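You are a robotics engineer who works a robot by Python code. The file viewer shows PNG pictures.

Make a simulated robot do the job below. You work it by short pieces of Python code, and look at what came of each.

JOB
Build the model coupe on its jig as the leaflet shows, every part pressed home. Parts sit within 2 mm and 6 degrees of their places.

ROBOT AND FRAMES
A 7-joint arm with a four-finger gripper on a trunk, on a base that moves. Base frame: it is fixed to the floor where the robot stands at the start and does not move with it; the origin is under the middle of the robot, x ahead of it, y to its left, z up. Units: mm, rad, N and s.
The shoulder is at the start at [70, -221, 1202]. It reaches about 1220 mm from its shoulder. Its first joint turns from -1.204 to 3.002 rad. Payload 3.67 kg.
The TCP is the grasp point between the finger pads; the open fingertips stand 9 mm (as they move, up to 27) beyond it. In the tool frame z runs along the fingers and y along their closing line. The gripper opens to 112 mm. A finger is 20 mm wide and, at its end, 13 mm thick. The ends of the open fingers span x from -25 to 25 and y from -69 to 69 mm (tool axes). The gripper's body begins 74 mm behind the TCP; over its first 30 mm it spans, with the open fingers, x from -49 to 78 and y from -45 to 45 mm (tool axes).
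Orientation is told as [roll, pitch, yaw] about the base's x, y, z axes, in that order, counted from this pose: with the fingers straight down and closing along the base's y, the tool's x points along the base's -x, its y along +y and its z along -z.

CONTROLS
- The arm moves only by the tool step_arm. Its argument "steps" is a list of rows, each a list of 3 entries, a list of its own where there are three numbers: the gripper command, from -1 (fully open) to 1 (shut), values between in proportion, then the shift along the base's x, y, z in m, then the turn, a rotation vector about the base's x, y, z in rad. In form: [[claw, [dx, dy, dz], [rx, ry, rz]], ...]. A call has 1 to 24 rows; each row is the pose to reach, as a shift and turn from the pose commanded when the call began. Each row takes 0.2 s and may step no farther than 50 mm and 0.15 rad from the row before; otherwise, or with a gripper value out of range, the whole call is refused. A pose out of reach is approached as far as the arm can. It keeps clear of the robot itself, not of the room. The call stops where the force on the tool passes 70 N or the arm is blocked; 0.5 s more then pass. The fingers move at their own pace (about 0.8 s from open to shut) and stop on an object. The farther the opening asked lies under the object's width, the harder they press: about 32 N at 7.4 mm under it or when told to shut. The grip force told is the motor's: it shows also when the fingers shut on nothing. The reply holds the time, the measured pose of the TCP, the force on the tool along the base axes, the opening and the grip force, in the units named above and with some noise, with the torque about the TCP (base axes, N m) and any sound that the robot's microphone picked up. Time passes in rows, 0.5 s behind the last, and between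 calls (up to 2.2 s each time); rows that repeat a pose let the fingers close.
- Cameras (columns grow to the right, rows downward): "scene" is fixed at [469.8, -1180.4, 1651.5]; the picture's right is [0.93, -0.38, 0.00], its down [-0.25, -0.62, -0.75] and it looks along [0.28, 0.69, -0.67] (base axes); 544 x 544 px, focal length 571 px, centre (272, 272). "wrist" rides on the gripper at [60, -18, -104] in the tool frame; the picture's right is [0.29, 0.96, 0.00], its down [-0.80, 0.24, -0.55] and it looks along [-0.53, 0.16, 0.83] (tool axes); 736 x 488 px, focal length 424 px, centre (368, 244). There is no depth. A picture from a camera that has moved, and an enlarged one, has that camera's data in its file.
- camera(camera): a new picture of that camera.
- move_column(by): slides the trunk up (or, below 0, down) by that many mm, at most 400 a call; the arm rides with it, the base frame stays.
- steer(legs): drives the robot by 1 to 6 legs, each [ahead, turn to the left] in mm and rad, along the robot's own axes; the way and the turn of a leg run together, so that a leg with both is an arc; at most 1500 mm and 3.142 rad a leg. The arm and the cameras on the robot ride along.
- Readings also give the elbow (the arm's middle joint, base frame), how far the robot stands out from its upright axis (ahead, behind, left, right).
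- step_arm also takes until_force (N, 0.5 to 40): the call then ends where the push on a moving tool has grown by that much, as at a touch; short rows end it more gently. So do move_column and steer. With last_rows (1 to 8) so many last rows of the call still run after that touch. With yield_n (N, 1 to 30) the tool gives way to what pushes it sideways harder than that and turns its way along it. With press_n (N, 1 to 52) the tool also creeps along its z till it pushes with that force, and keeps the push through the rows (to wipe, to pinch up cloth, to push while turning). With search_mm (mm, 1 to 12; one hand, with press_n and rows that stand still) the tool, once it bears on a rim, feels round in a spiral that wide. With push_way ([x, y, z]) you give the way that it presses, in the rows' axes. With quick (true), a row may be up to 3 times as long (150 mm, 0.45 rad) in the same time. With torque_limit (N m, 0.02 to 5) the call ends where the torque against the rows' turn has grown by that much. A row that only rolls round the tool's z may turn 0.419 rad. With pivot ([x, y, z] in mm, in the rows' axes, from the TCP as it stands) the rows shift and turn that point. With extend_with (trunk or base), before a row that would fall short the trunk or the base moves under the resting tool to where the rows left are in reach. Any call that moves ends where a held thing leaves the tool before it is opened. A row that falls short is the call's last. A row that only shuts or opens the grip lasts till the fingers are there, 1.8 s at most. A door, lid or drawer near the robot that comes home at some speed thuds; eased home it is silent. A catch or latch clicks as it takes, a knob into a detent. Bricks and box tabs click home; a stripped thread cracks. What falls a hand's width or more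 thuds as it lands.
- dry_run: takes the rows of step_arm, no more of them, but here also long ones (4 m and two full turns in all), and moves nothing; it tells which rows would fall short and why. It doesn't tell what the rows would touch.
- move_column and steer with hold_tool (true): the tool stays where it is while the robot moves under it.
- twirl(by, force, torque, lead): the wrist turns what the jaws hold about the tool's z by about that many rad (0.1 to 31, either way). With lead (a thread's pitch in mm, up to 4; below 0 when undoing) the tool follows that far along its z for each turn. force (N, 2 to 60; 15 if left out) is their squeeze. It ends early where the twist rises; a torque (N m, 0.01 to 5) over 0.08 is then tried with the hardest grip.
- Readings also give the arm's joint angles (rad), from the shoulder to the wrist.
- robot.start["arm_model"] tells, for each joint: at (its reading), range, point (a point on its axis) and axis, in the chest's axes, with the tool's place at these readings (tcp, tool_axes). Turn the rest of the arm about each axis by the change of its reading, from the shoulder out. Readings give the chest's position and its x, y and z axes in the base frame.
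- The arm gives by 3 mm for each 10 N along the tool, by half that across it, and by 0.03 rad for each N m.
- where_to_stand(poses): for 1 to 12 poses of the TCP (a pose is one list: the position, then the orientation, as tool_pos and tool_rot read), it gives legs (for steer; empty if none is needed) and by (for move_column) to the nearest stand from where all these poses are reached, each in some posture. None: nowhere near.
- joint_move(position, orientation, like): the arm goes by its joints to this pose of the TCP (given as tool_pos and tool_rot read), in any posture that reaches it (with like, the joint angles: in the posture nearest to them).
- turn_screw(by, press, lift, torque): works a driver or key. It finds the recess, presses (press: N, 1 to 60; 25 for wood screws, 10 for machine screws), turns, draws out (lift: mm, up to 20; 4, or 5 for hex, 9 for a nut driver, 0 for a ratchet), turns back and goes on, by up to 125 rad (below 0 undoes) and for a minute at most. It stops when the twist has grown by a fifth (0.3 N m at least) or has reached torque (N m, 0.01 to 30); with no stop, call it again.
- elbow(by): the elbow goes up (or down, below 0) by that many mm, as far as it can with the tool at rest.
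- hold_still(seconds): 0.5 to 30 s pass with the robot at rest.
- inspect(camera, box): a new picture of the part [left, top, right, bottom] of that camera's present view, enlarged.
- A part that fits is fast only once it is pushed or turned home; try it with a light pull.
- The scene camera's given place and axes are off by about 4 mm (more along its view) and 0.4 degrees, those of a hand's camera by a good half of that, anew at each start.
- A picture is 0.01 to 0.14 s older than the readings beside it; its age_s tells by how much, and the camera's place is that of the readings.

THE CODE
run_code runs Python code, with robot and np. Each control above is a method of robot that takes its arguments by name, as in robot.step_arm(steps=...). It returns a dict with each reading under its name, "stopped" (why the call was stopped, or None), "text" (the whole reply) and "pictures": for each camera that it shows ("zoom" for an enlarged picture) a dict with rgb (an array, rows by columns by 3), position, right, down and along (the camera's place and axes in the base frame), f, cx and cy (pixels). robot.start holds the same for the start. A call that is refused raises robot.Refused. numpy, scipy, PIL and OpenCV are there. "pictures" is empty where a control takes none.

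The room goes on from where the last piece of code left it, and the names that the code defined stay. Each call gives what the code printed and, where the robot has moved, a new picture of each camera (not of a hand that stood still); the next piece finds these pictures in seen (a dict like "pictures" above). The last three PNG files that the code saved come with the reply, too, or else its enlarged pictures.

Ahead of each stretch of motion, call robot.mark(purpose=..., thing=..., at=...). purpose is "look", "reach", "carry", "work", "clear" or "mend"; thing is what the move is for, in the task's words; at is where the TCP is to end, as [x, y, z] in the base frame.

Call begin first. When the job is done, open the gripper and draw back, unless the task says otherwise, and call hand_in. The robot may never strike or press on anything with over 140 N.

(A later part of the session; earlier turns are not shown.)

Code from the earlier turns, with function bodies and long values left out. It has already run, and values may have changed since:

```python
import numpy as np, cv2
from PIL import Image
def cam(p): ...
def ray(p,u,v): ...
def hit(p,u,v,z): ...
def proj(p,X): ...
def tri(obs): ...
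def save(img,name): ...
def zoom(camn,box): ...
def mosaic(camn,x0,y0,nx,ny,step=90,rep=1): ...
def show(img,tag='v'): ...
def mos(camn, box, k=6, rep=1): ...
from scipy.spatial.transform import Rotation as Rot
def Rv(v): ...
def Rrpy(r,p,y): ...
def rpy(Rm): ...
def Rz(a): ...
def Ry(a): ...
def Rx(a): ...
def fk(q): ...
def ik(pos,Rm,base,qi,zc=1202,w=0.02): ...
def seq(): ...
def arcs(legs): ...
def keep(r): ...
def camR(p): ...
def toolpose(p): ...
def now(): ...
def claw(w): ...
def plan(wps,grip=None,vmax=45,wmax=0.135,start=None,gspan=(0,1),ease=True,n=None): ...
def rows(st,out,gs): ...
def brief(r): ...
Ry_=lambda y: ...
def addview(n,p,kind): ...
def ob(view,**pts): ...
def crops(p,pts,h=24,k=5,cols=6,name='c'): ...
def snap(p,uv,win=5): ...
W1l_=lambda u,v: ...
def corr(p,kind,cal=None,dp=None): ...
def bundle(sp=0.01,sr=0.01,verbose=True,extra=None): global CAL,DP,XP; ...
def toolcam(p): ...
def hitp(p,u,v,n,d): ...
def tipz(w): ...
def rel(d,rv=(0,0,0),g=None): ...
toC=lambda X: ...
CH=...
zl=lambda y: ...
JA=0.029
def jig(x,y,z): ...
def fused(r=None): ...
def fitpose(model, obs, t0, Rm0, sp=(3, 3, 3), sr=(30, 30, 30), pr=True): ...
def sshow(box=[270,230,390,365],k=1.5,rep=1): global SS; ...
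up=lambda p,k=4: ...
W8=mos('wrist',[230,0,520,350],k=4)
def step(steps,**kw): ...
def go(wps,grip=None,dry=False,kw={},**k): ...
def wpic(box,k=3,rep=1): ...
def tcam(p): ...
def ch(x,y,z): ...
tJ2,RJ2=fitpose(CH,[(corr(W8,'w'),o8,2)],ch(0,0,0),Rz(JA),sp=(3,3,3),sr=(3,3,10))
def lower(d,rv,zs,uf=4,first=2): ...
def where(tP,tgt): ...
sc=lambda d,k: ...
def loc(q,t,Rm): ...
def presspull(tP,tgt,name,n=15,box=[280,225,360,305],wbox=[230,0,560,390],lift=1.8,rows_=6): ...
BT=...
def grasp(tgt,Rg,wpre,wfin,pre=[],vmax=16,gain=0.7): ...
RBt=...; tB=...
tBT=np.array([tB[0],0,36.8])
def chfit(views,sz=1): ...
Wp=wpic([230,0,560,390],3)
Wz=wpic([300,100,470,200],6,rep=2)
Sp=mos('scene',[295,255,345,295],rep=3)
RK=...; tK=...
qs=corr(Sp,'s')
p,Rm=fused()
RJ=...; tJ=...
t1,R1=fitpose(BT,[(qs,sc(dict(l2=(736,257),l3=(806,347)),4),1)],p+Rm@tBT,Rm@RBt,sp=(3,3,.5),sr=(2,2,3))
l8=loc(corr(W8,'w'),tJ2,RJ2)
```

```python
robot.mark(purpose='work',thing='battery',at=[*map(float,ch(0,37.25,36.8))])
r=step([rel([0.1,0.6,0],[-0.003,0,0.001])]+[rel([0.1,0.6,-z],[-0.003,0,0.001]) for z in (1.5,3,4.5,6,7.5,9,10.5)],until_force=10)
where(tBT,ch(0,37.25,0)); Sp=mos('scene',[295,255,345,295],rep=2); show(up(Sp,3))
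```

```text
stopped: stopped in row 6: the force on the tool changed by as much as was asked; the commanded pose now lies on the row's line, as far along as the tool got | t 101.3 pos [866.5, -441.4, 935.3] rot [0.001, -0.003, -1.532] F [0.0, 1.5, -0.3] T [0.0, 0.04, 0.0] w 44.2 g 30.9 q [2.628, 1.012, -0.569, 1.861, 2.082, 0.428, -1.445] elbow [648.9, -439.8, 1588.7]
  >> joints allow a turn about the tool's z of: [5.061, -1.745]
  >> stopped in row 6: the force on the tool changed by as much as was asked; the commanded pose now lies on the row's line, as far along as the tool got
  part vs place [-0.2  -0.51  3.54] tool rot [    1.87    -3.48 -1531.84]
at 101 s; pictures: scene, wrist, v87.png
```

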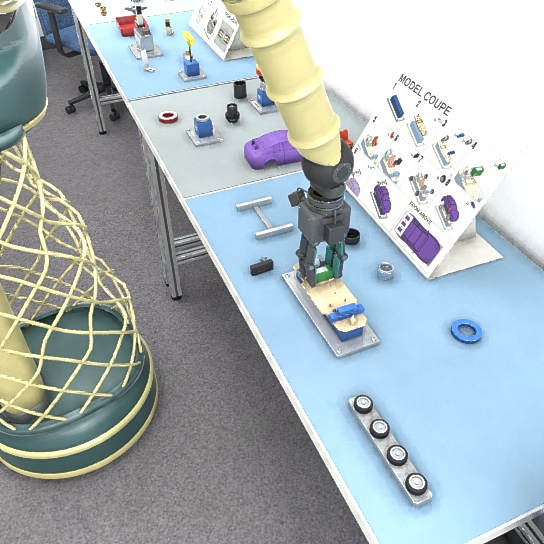

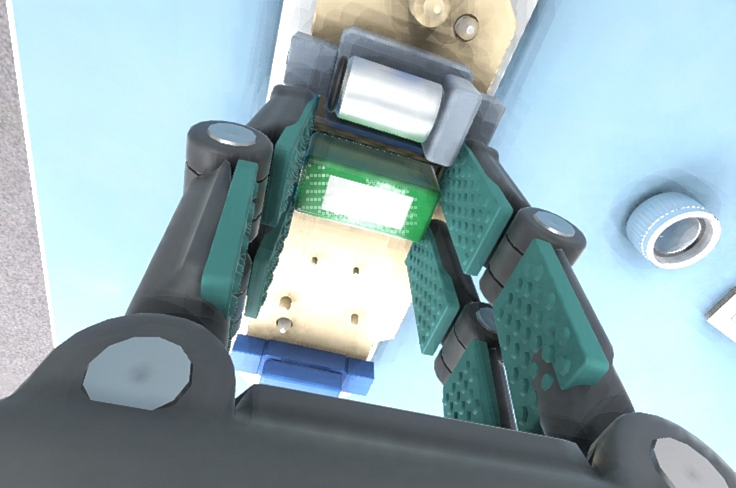

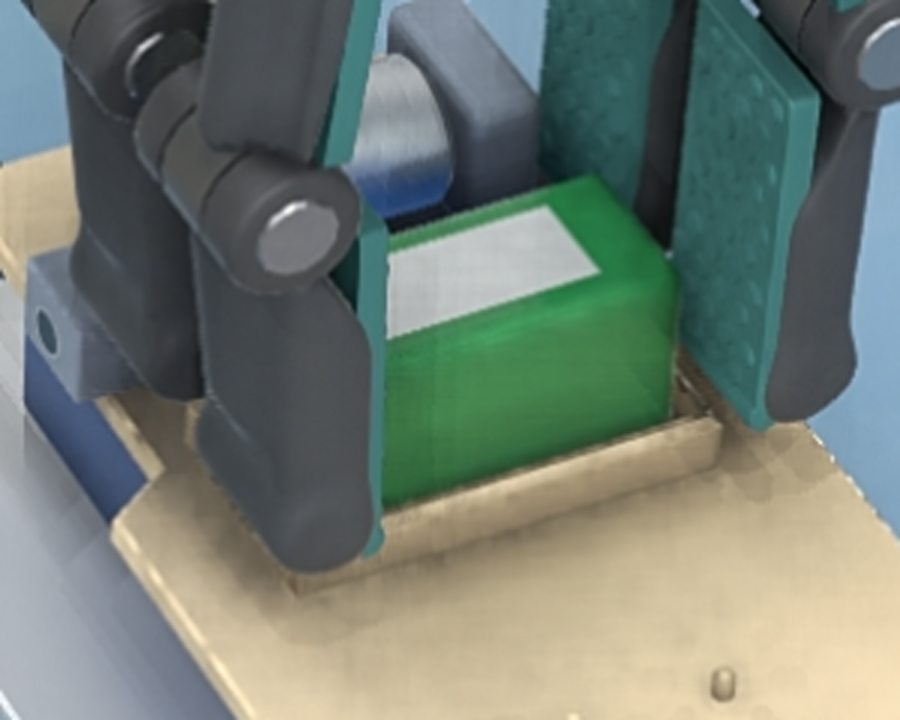

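```python
r=step([rel([0,0.3,0],[0,0,-0.004])]*8,press_n=18)
where(tBT,ch(0,37.25,0)); Sp=mos('scene',[295,255,345,295],rep=2); show(up(Sp,3)); Wp=wpic([230,0,560,390],3); show(Wp['rgb'])
```

```text
stopped: None | t 103.1 pos [865.9, -440.3, 933.1] rot [0.001, -0.011, -1.537] F [-1.2, -4.9, 17.4] T [-0.05, 0.13, -0.09] w 44.2 g 30.9 q [2.611, 1.018, -0.555, 1.852, 2.075, 0.429, -1.429] elbow [648.1, -436.9, 1584.1]
  >> mean force: [-0.31, -5.44, 16.08]
  >> joints allow a turn about the tool's z of: [5.061, -1.745]
  part vs place [0.02 1.2  1.6 ] tool rot [    0.9    -10.35 -1537.77]
at 103 s; pictures: scene, wrist, v88.png, v89.png
```

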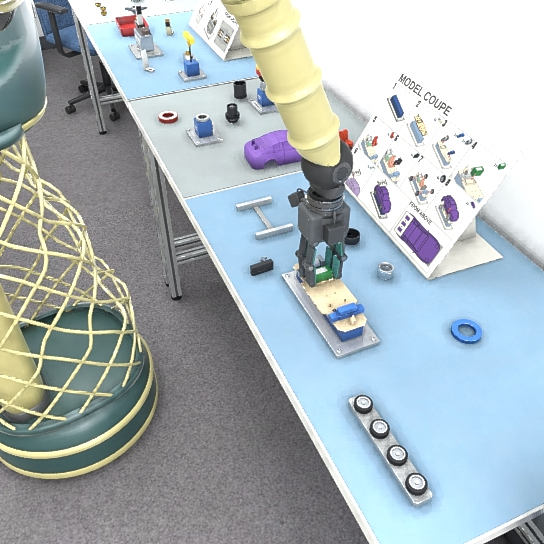

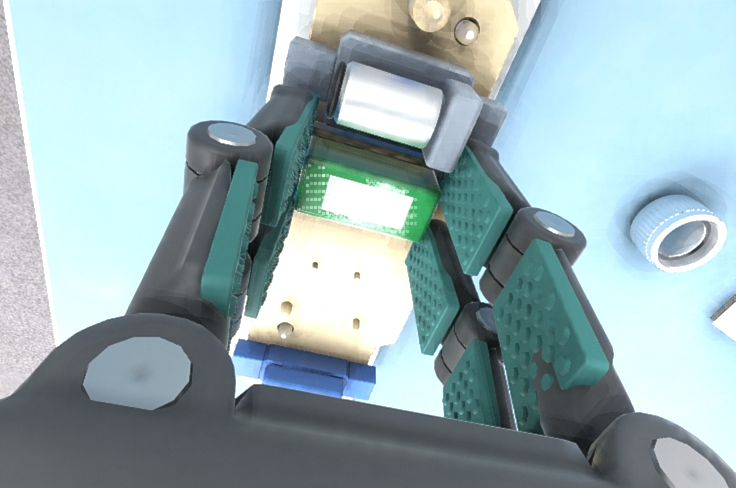

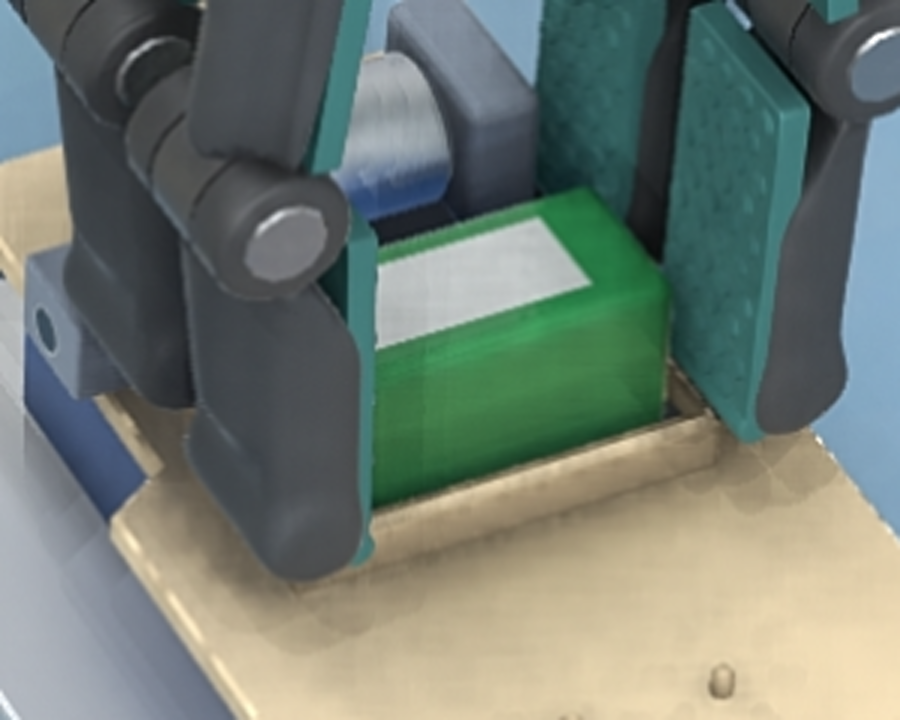

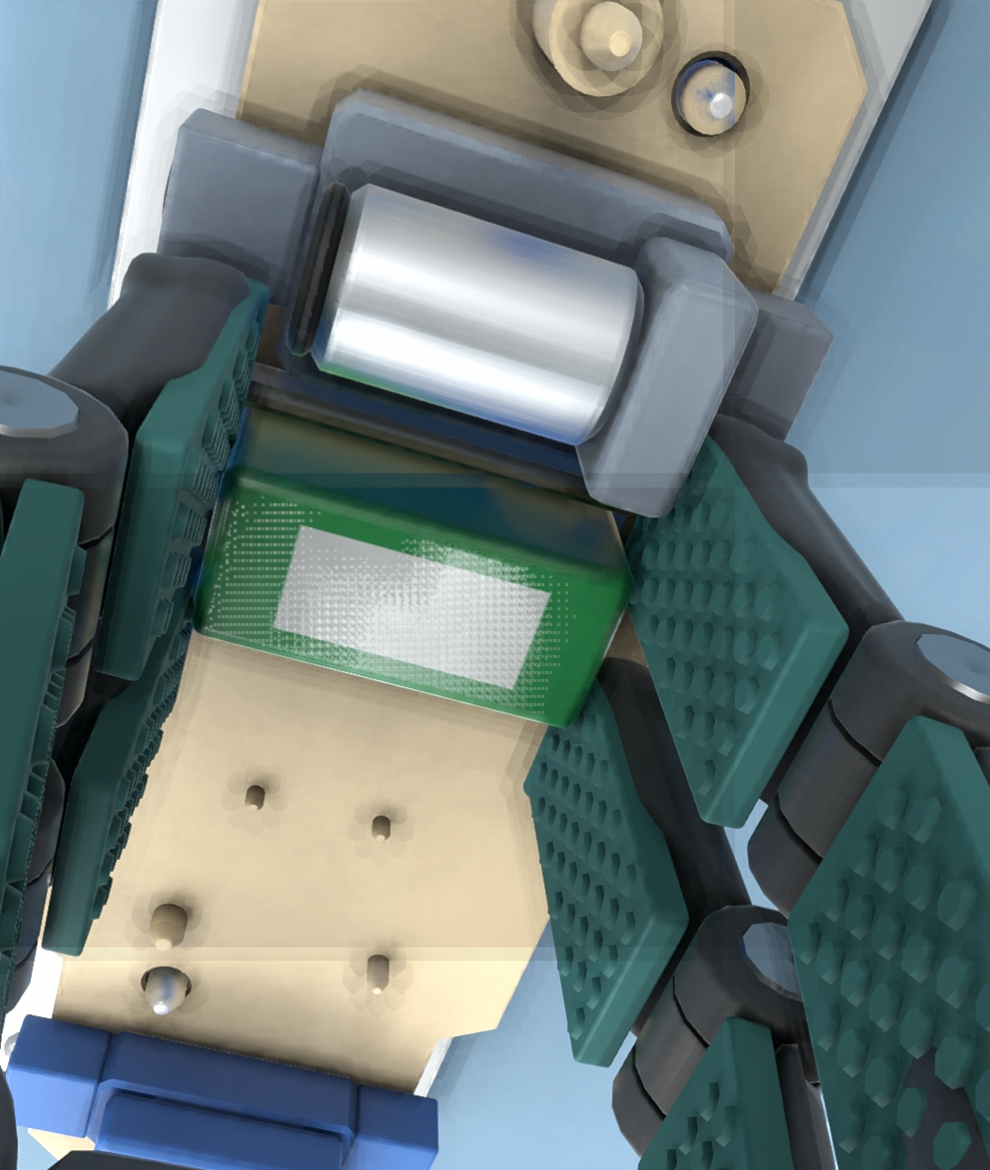

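```python
tK,RK=chfit([(Wp,dict(seatR=(253,804),seatL=(380,836),dashR=(165,941),dashL=(378,989),holeF=(166,988),n4=(495,1027),n3=(437,1040),holeR=(710,94),r4=(863,92)))])
print('wrist: part in chassis',RK.T@(tB-tK)-[0,37.0,0],Rot.from_matrix(RK.T@RBt).as_rotvec()*1000)
r=step([rel([0,-0.6,0],[0.004,0,0])]+[rel([0,-1.0,0],[0.007,0,0])]*5,press_n=21)
where(tBT,ch(0,37.25,0)); Sp=mos('scene',[295,255,345,295],rep=2); show(up(Sp,3)); Wp=wpic([230,0,560,390],3); show(Wp['rgb'])
```

```text
d [ 0.61  1.14 -0.47 -0.1  -0.58 -3.17] sd [0.15 0.11 0.25 2.87 2.82 1.76] res [ 0.2  1.   0.2 -0.  -0.3  1.2 -0.5  0.   0.4 -3.3 -0.2  0.6  0.3 -0.6  0.9 -1.3 -1.   0.9]
wrist: part in chassis [-0.25  0.84  1.06] [-9.73 -0.88 -2.67]
  stopped: None | t 104.5 pos [865.9, -440.5, 933.0] rot [0.001, -0.006, -1.539] F [-2.0, -2.1, 20.1] T [0.0, 0.16, -0.09] w 44.2 g 30.4 q [2.618, 1.023, -0.557, 1.848, 2.079, 0.433, -1.436] elbow [647.7, -443.3, 1580.4]
  >> mean force: [-0.74, -2.77, 20.02]
  >> joints allow a turn about the tool's z of: [5.061, -1.745]
  part vs place [-0.05  0.78  1.48] tool rot [    1.05    -5.8  -1539.01]
at 105 s; pictures: scene, wrist, v90.png, v91.png
```

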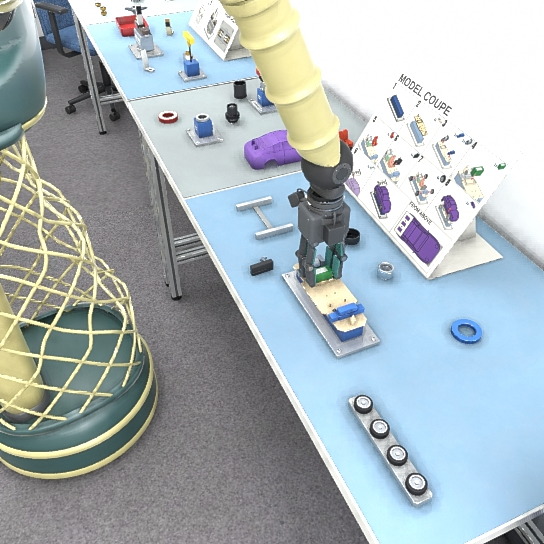

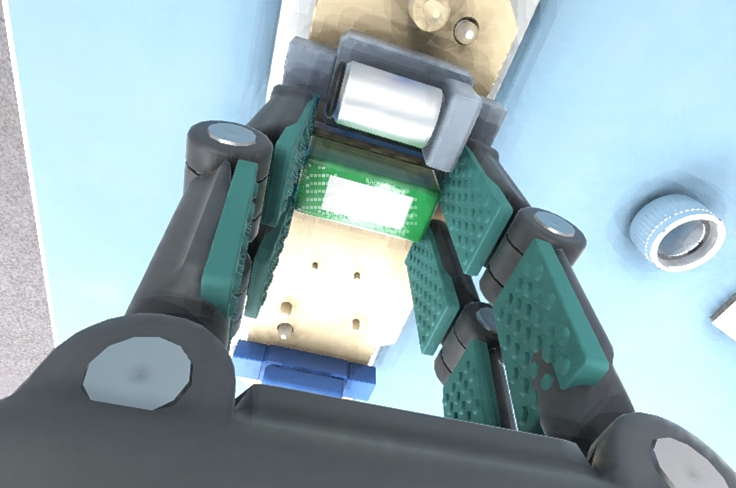

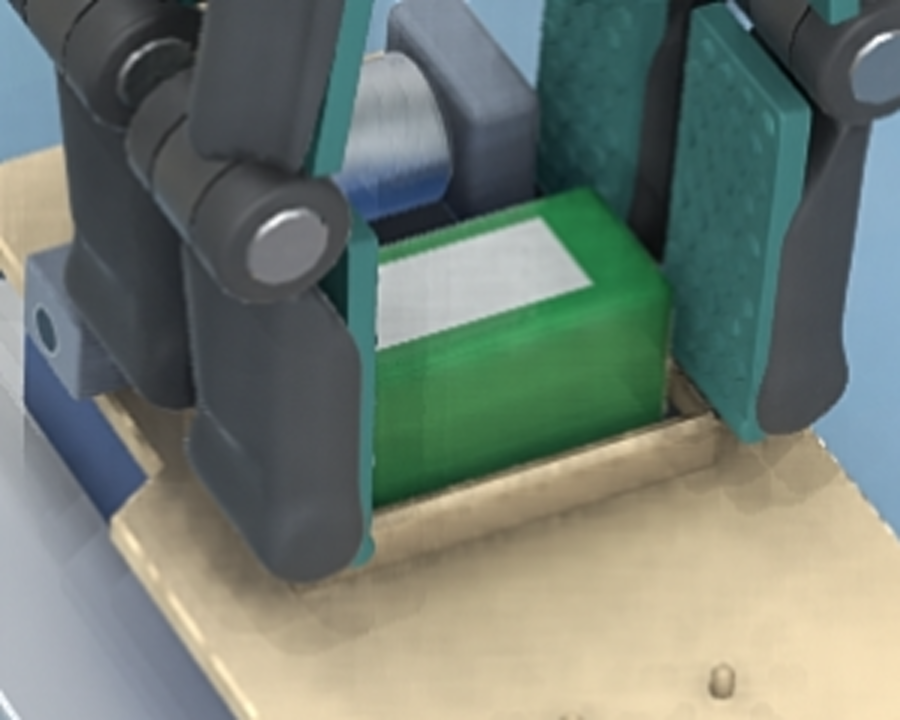

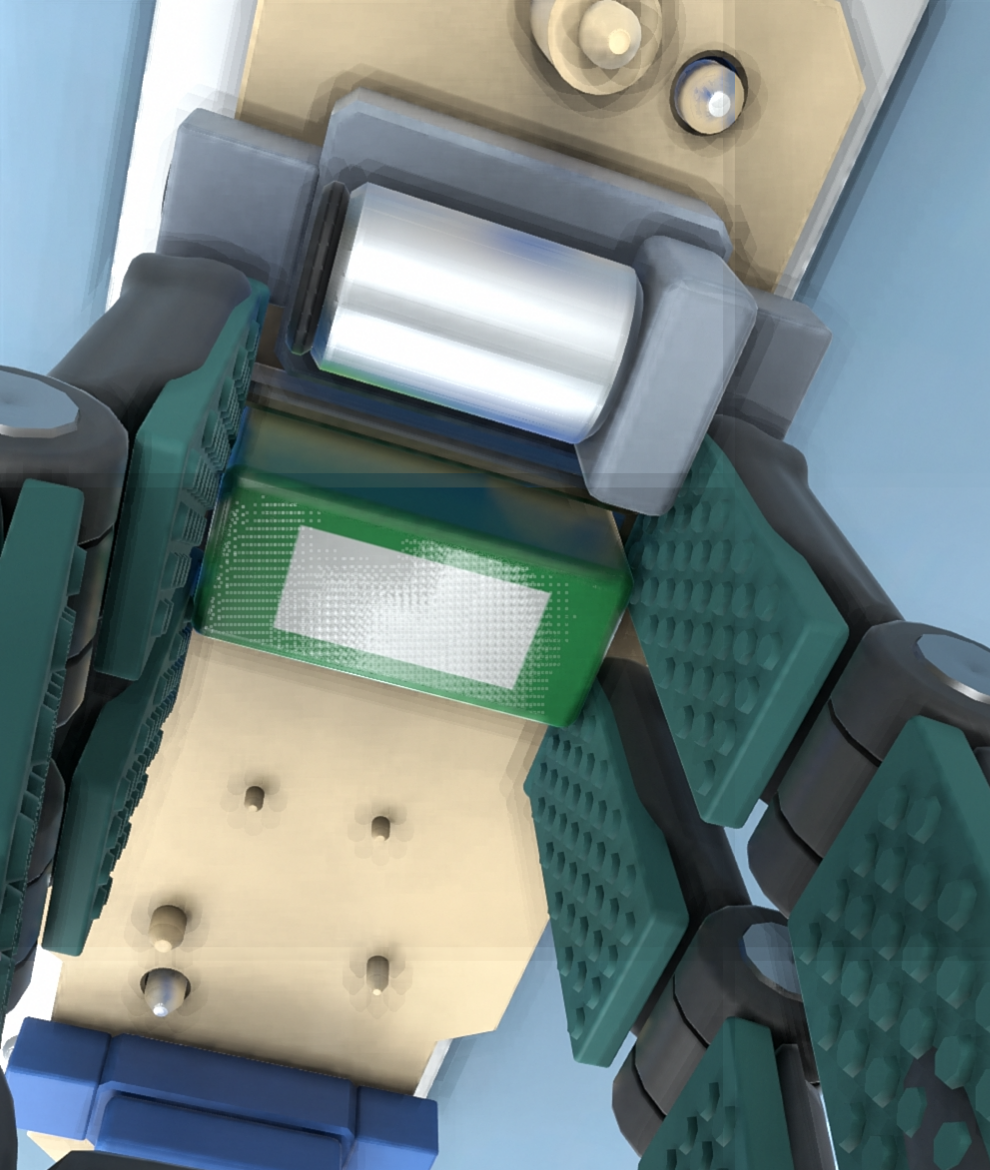

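```python
r=step([rel([0,0,z]) for z in (4,7.5,9.3,9.3)])
where(tBT,ch(0,37.25,0)); Sp2=mos('scene',[295,255,345,295],rep=2); show(np.hstack([up(Sp,3),up(Sp2,3)])); Wp2=wpic([230,0,560,390],3); show(np.hstack([Wp['rgb'],Wp2['rgb']]))
```

```text
stopped: None | t 105.4 pos [865.9, -440.7, 933.2] rot [0.001, -0.003, -1.538] F [1.0, -1.4, 2.9] T [-0.03, 0.02, -0.05] w 44.2 g 30.5 q [2.627, 1.023, -0.564, 1.855, 2.077, 0.433, -1.436] elbow [646.9, -440.8, 1582.5]
  >> joints allow a turn about the tool's z of: [5.061, -1.745]
  part vs place [-0.81  0.96  1.53] tool rot [    0.69    -2.83 -1538.63]
at 105 s; pictures: scene, wrist, v92.png, v93.png
```

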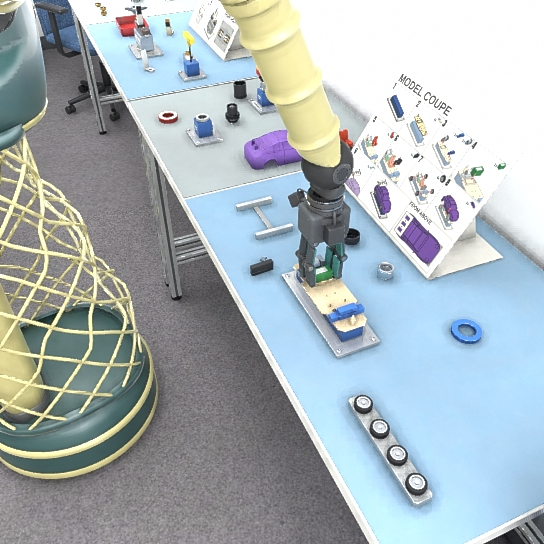

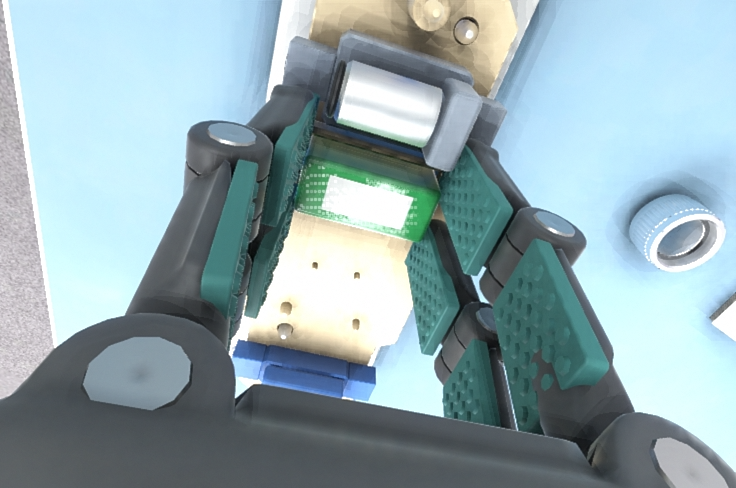

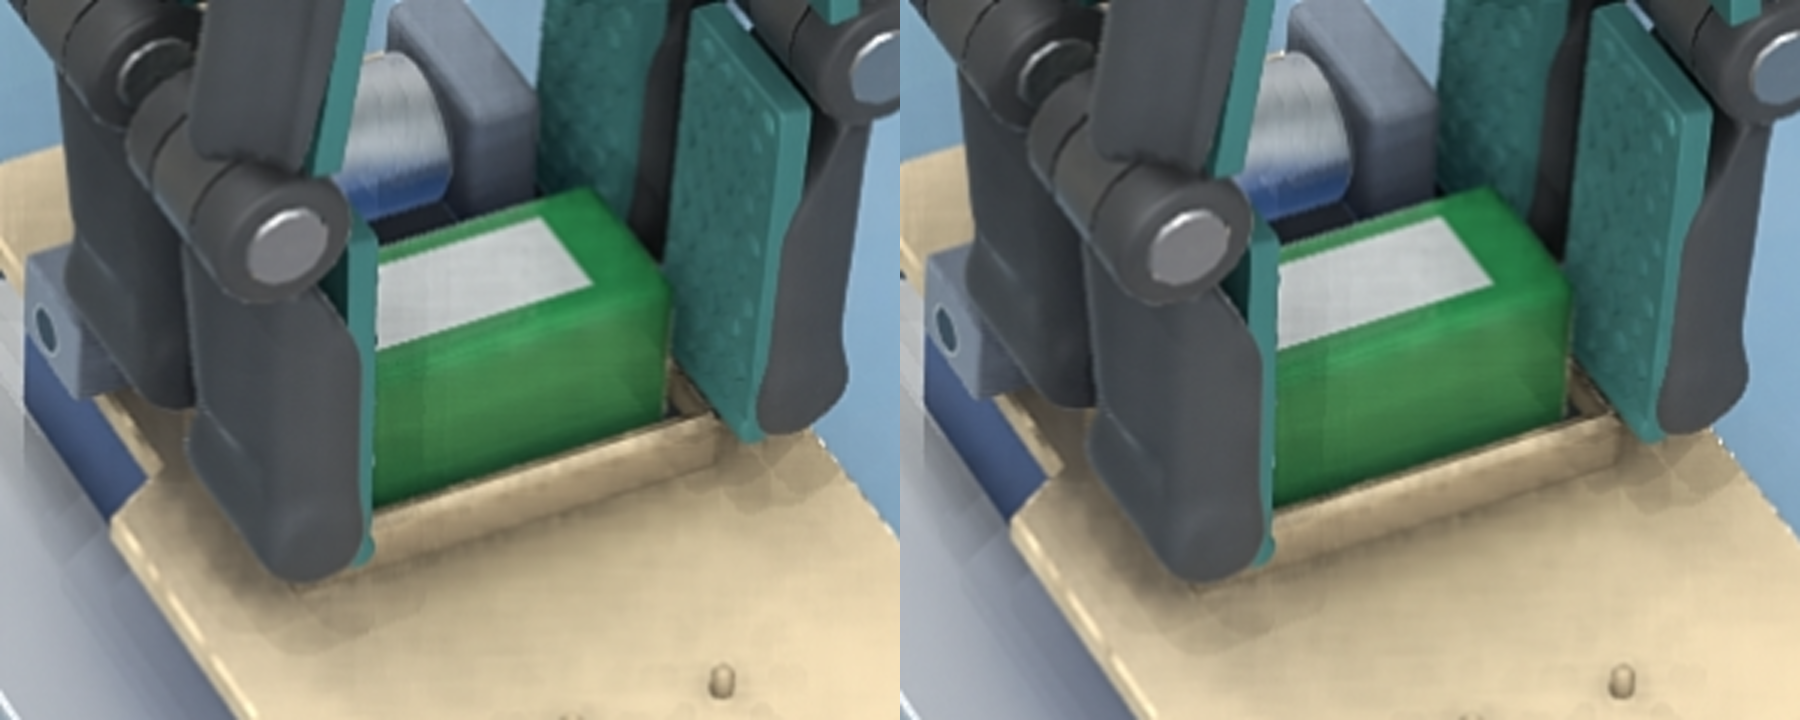

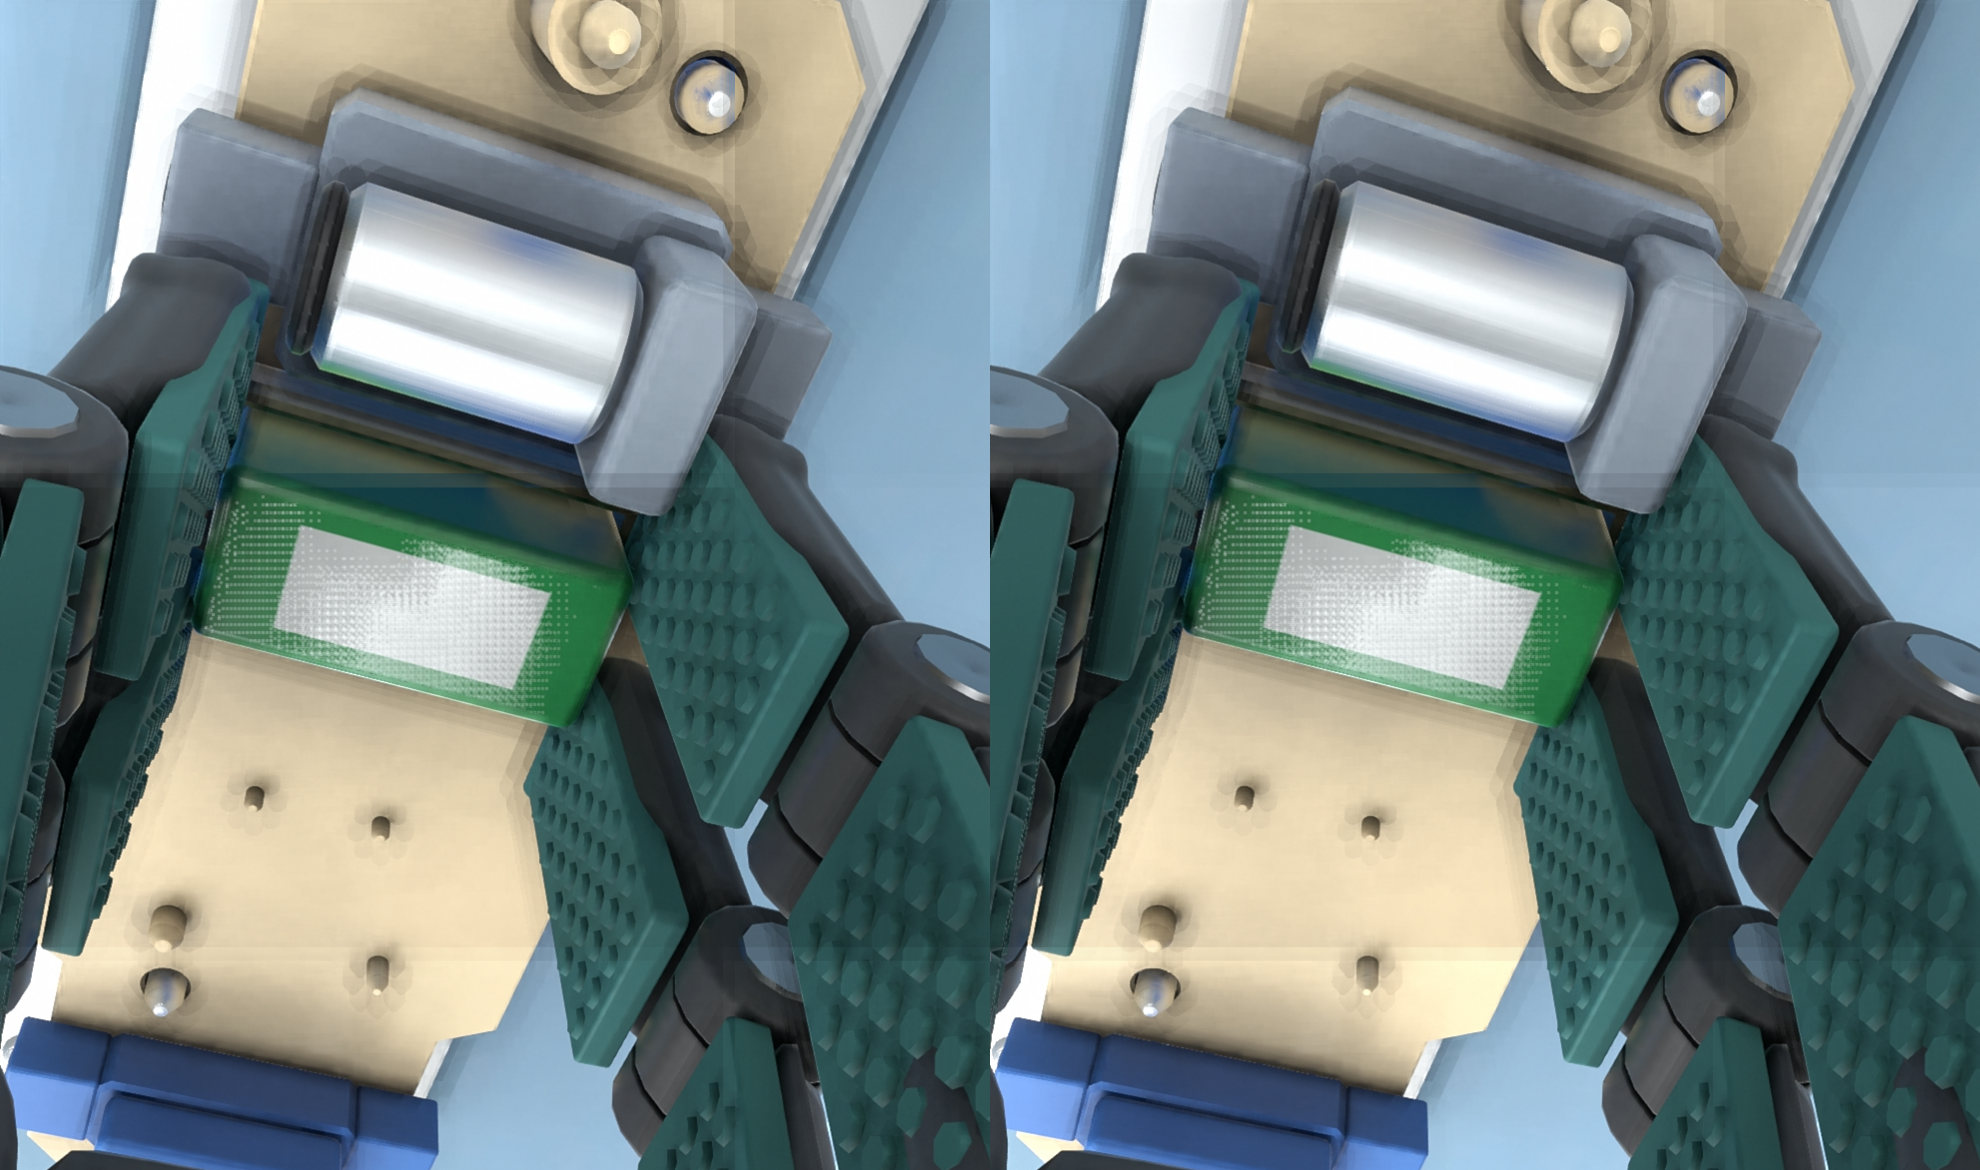

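```python
r=step([rel([0.3,-0.8,z]) for z in (2.5,3.8)])
where(tBT,ch(0,37.25,0)); Sp2=mos('scene',[295,255,345,295],rep=2); show(np.hstack([up(Sp,3),up(Sp2,3)])); Wp2=wpic([230,0,560,390],3); show(np.hstack([Wp['rgb'],Wp2['rgb']]))
```

```text
stopped: None | t 106.7 pos [866.2, -441.2, 936.4] rot [0.003, -0.002, -1.538] F [1.0, 0.8, 0.2] T [-0.01, -0.05, 0.03] w 44.2 g 30.3 q [2.639, 1.018, -0.572, 1.861, 2.079, 0.433, -1.438] elbow [642.9, -441.2, 1587.3]
  >> joints allow a turn about the tool's z of: [5.061, -1.745]
  part vs place [-1.32  0.61  4.8 ] tool rot [    2.91    -2.3  -1538.71]
at 107 s; pictures: scene, wrist, v94.png, v95.png
```

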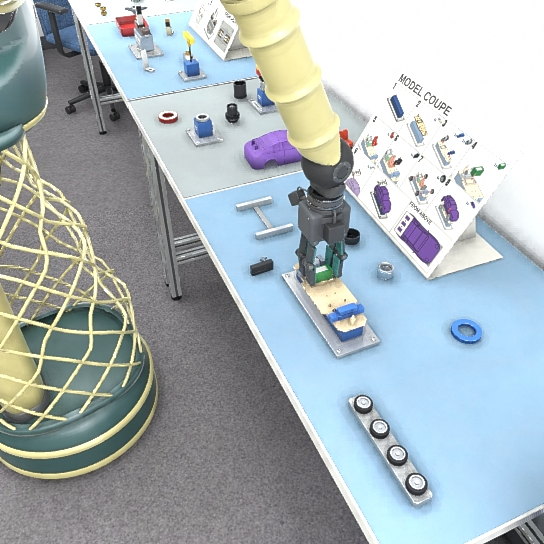

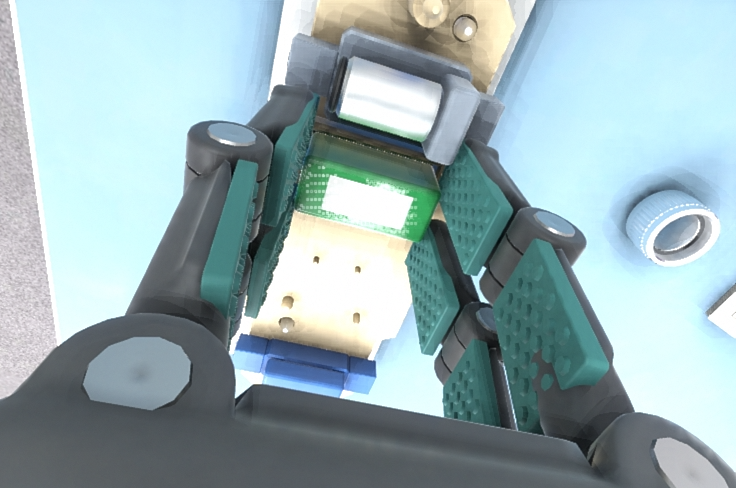

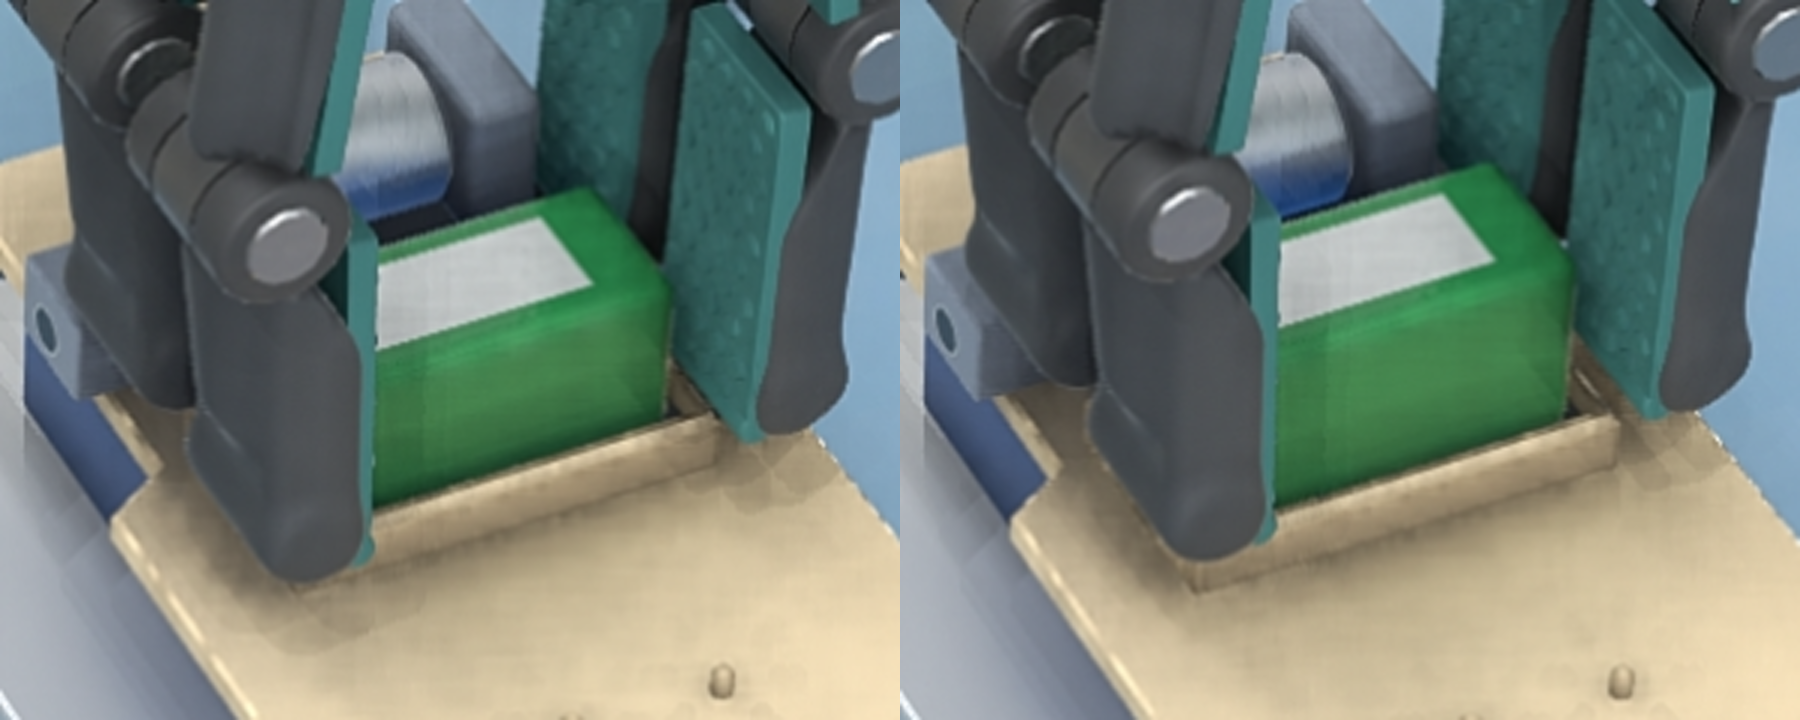

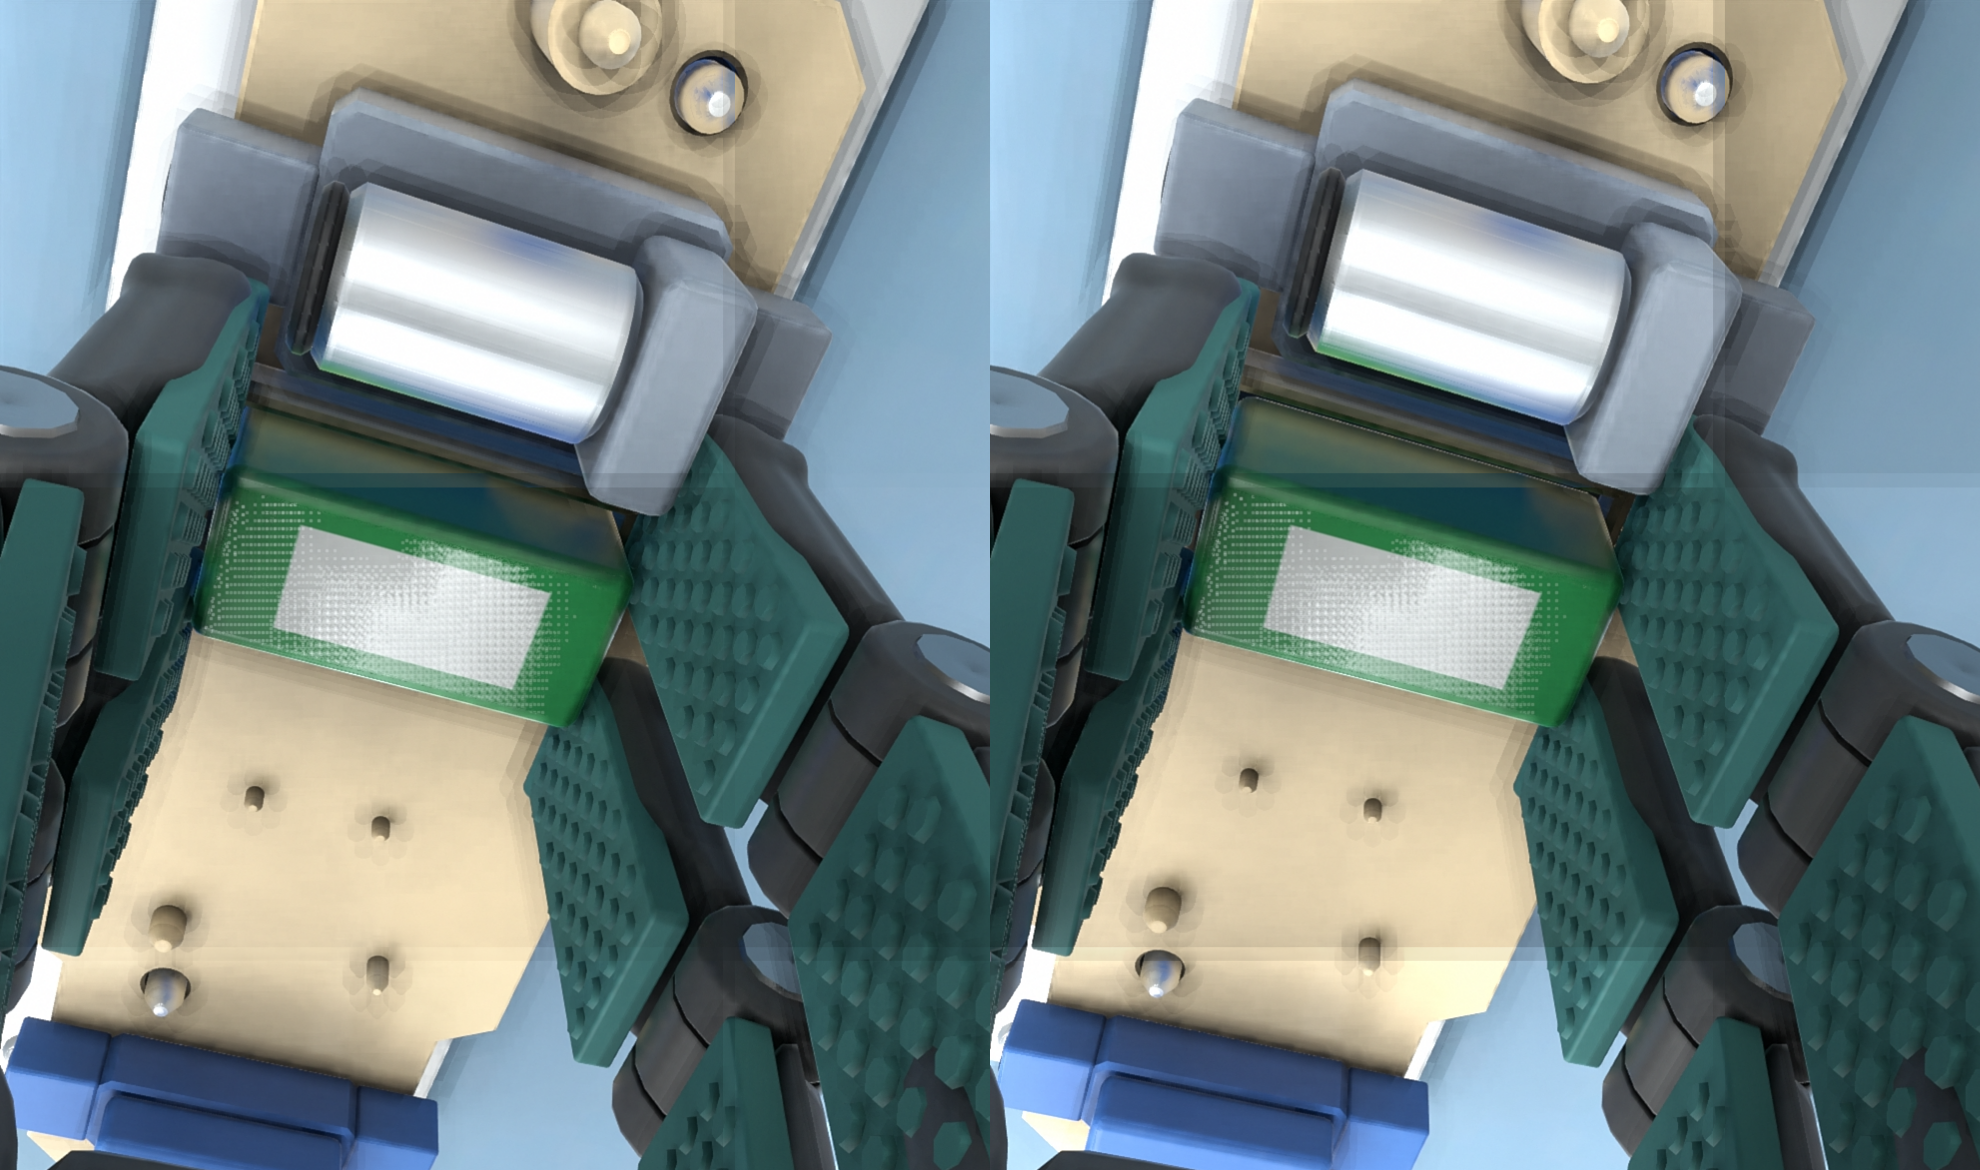

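```python
robot.mark(purpose='work',thing='battery',at=[*map(float,ch(0,37.25,36.8))])
r=step([rel([0.2,0,2]),rel([0.3,0,4])])
Wp=wpic([230,0,560,390],3); show(Wp['rgb'])
def track(model,keys,Wref,oref,W,h=14,s=30):
    out={}
    g0=cv2.cvtColor(Wref['rgb'],cv2.COLOR_RGB2GRAY).astype(np.float32); g1=cv2.cvtColor(W['rgb'],cv2.COLOR_RGB2GRAY).astype(np.float32)
    for k in keys:
        u,v=map(int,oref[k]); 
        if min(u,v)<h or v+h>g0.shape[0] or u+h>g0.shape[1]: continue
        T=g0[v-h:v+h,u-h:u+h]; y0,x0=max(0,v-h-s),max(0,u-h-s); I=g1[y0:v+h+s,x0:u+h+s]
        m=cv2.matchTemplate(I,T,cv2.TM_CCOEFF_NORMED); _,mx,_,l=cv2.minMaxLoc(m)
        if mx>0.75: out[k]=(oref[k][0]+x0+l[0]+h-u,oref[k][1]+y0+l[1]+h-v)
    return out
oref=dict(seatR=(256,784),seatL=(381,814),dashR=(167,921),dashL=(378,968),holeF=(168,970),n4=(493,1013),n3=(436,1021),holeR=(703,77),r4=(851,75))
Wref={'rgb':np.array(Image.open('v84.png'))}
o=track(CH,oref,Wref,oref,Wp); print(o)
tK,RK=chfit([(Wp,o)]); print('wrist: part in chassis',RK.T@(tB-tK)-[0,37.0,0],Rot.from_matrix(RK.T@RBt).as_rotvec()*1000)
```

```text
stopped: None | t 107.4 pos [864.8, -440.0, 941.3] rot [0.001, -0.002, -1.538] F [1.2, 0.2, 0.5] T [0.02, 0.01, 0.04] w 44.2 g 30.7 q [2.651, 1.012, -0.579, 1.868, 2.082, 0.436, -1.438] elbow [640.8, -438.6, 1593.6]
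  >> joints allow a turn about the tool's z of: [5.061, -1.745]
{'seatR': (263, 775), 'seatL': (385, 804), 'dashR': (176, 909), 'dashL': (382, 955), 'holeF': (178, 957), 'n4': (494, 999), 'n3': (439, 1006), 'holeR': (701, 90), 'r4': (841, 88)}
d [ 0.51  0.44 -0.05 -0.   -1.07 -1.12] sd [0.15 0.11 0.27 2.88 2.88 1.72] res [ 0.   0.4  0.   0.6  0.2  0.9 -0.3  0.5 -0.2 -3.4  0.3 -1.2  0.2  0.6 -0.2 -1.2  0.1  1. ]
wrist: part in chassis [-0.99  1.28  9.42] [-0.22 -1.04 -1.07]
at 107 s; pictures: scene, wrist, v96.png
```

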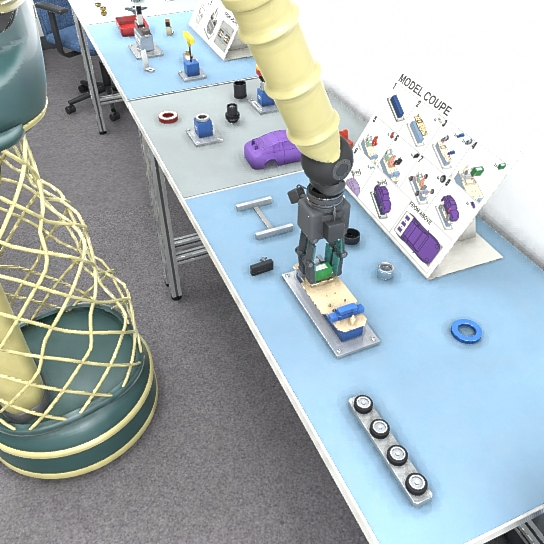

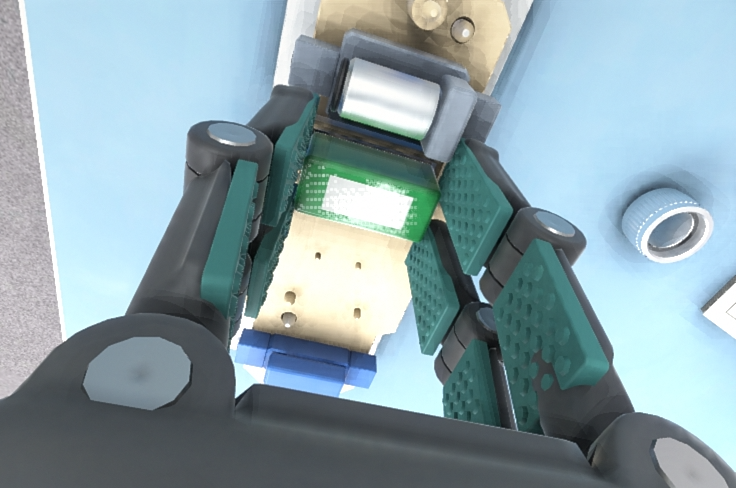

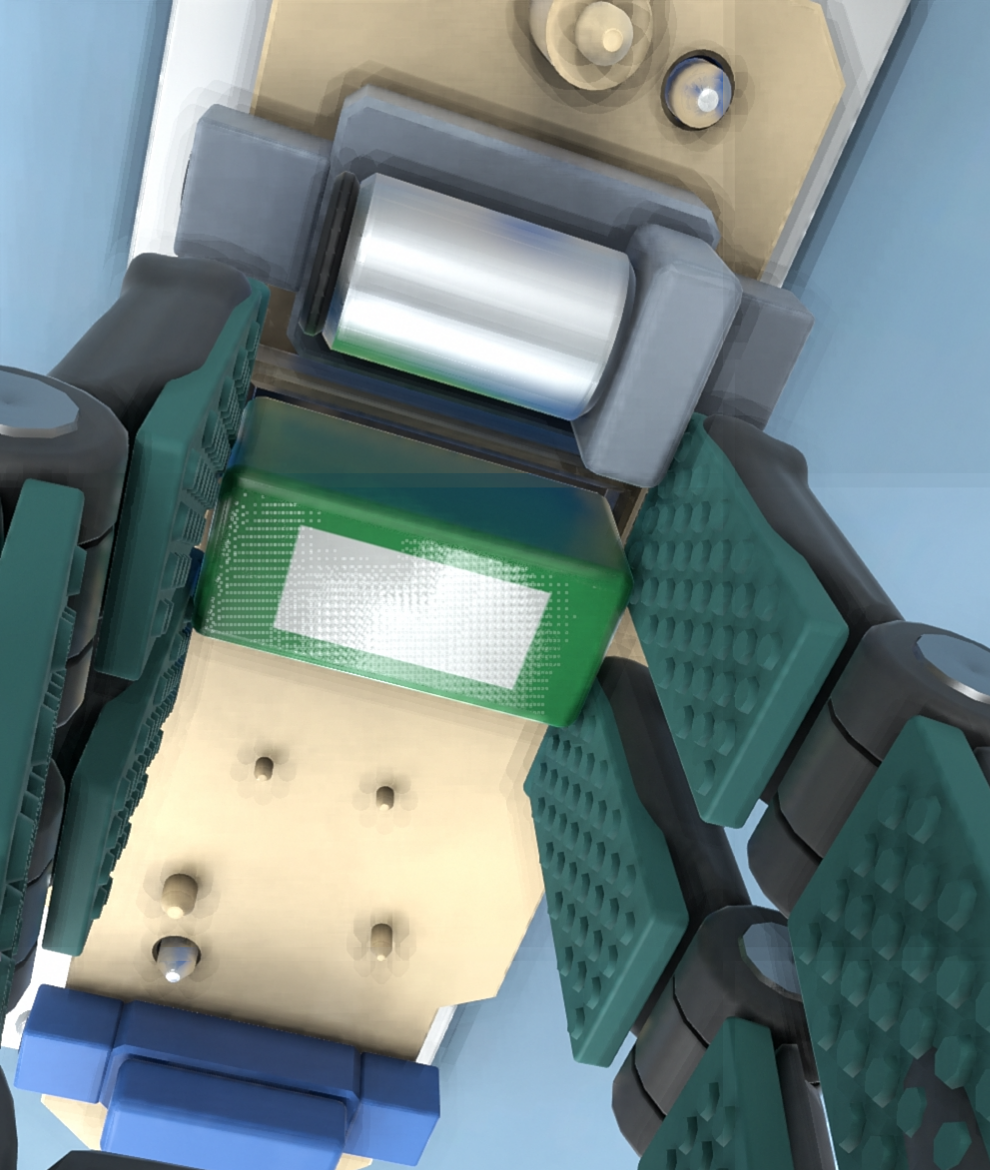

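```python
r=lower([0.4,-0.4],[0,0,0],[1,2.5,4,5.5,7,8.5,10,11.5,13],uf=8)
where(tBT,ch(0,37.25,0))
def chk(tP,RP,place):
    global Wp
    Wp=wpic([230,0,560,390],3); o=track(CH,oref,Wref,oref,Wp,s=40); tK,RK=chfit([(Wp,o)]); e=RK.T@(tP-tK)-place; print('wrist: part in chassis',e,Rot.from_matrix(RK.T@RP).as_rotvec()*1000); return e
e=chk(tB,RBt,[0,37,0])
if e[2]<4.5:
    r=step([rel([0,0,0])]*8,press_n=22); e=chk(tB,RBt,[0,37,0])
Sp=mos('scene',[295,255,345,295],rep=2); show(up(Sp,3))
```

```text
stopped: stopped in row 9: the force on the tool changed by as much as was asked; the commanded pose now lies on the row's line, as far along as the tool got | t 109.8 pos [866.5, -441.2, 933.2] rot [0.001, -0.002, -1.538] F [0.6, -0.3, 3.3] T [-0.06, 0.01, 0.03] w 44.2 g 30.4 q [2.634, 1.028, -0.564, 1.854, 2.07, 0.438, -1.433] elbow [643.8, -441.7, 1584.9]
  >> joints allow a turn about the tool's z of: [5.061, -1.745]
  >> stopped in row 9: the force on the tool changed by as much as was asked; the commanded pose now lies on the row's line, as far along as the tool got
  part vs place [-0.27  0.02  2.01] tool rot [    0.75    -1.06 -1537.47]
d [-0.05  0.6  -1.05 -0.76 -2.74 -1.56] sd [0.16 0.11 0.27 2.91 3.2  1.79] res [-0.1  0.6 -0.3  0.7 -0.   1.1 -0.6  1.3 -0.5 -3.3 -0.1 -0.6  2.3 -2.7  0.1 -1.4 -0.   1.5]
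wrist: part in chassis [-0.07  0.31  0.96] [ 1.71 -0.01 -0.77]
  stopped: None | t 111.6 pos [865.9, -439.8, 932.9] rot [0.0, -0.008, -1.539] F [-1.3, -5.6, 22.8] T [-0.12, 0.17, -0.05] w 44.2 g 30.8 q [2.621, 1.028, -0.555, 1.85, 2.065, 0.438, -1.426] elbow [646.1, -443.7, 1581.9]
  >> mean force: [-0.27, -4.88, 19.04]
  >> joints allow a turn about the tool's z of: [5.061, -1.745]
d [-0.17  0.9   0.02 -0.88 -3.17 -0.63] sd [0.16 0.11 0.28 2.94 3.34 1.85] res [-0.1  0.6 -0.5  1.2 -0.3  1.7 -0.7  1.2 -0.2 -3.6 -0.3 -0.6  3.7 -5.7  0.1 -1.7  0.1  1.5]
wrist: part in chassis [-0.1   0.77  0.81] [-4.94 -0.21 -1.72]
at 112 s; pictures: scene, wrist, v97.png
```

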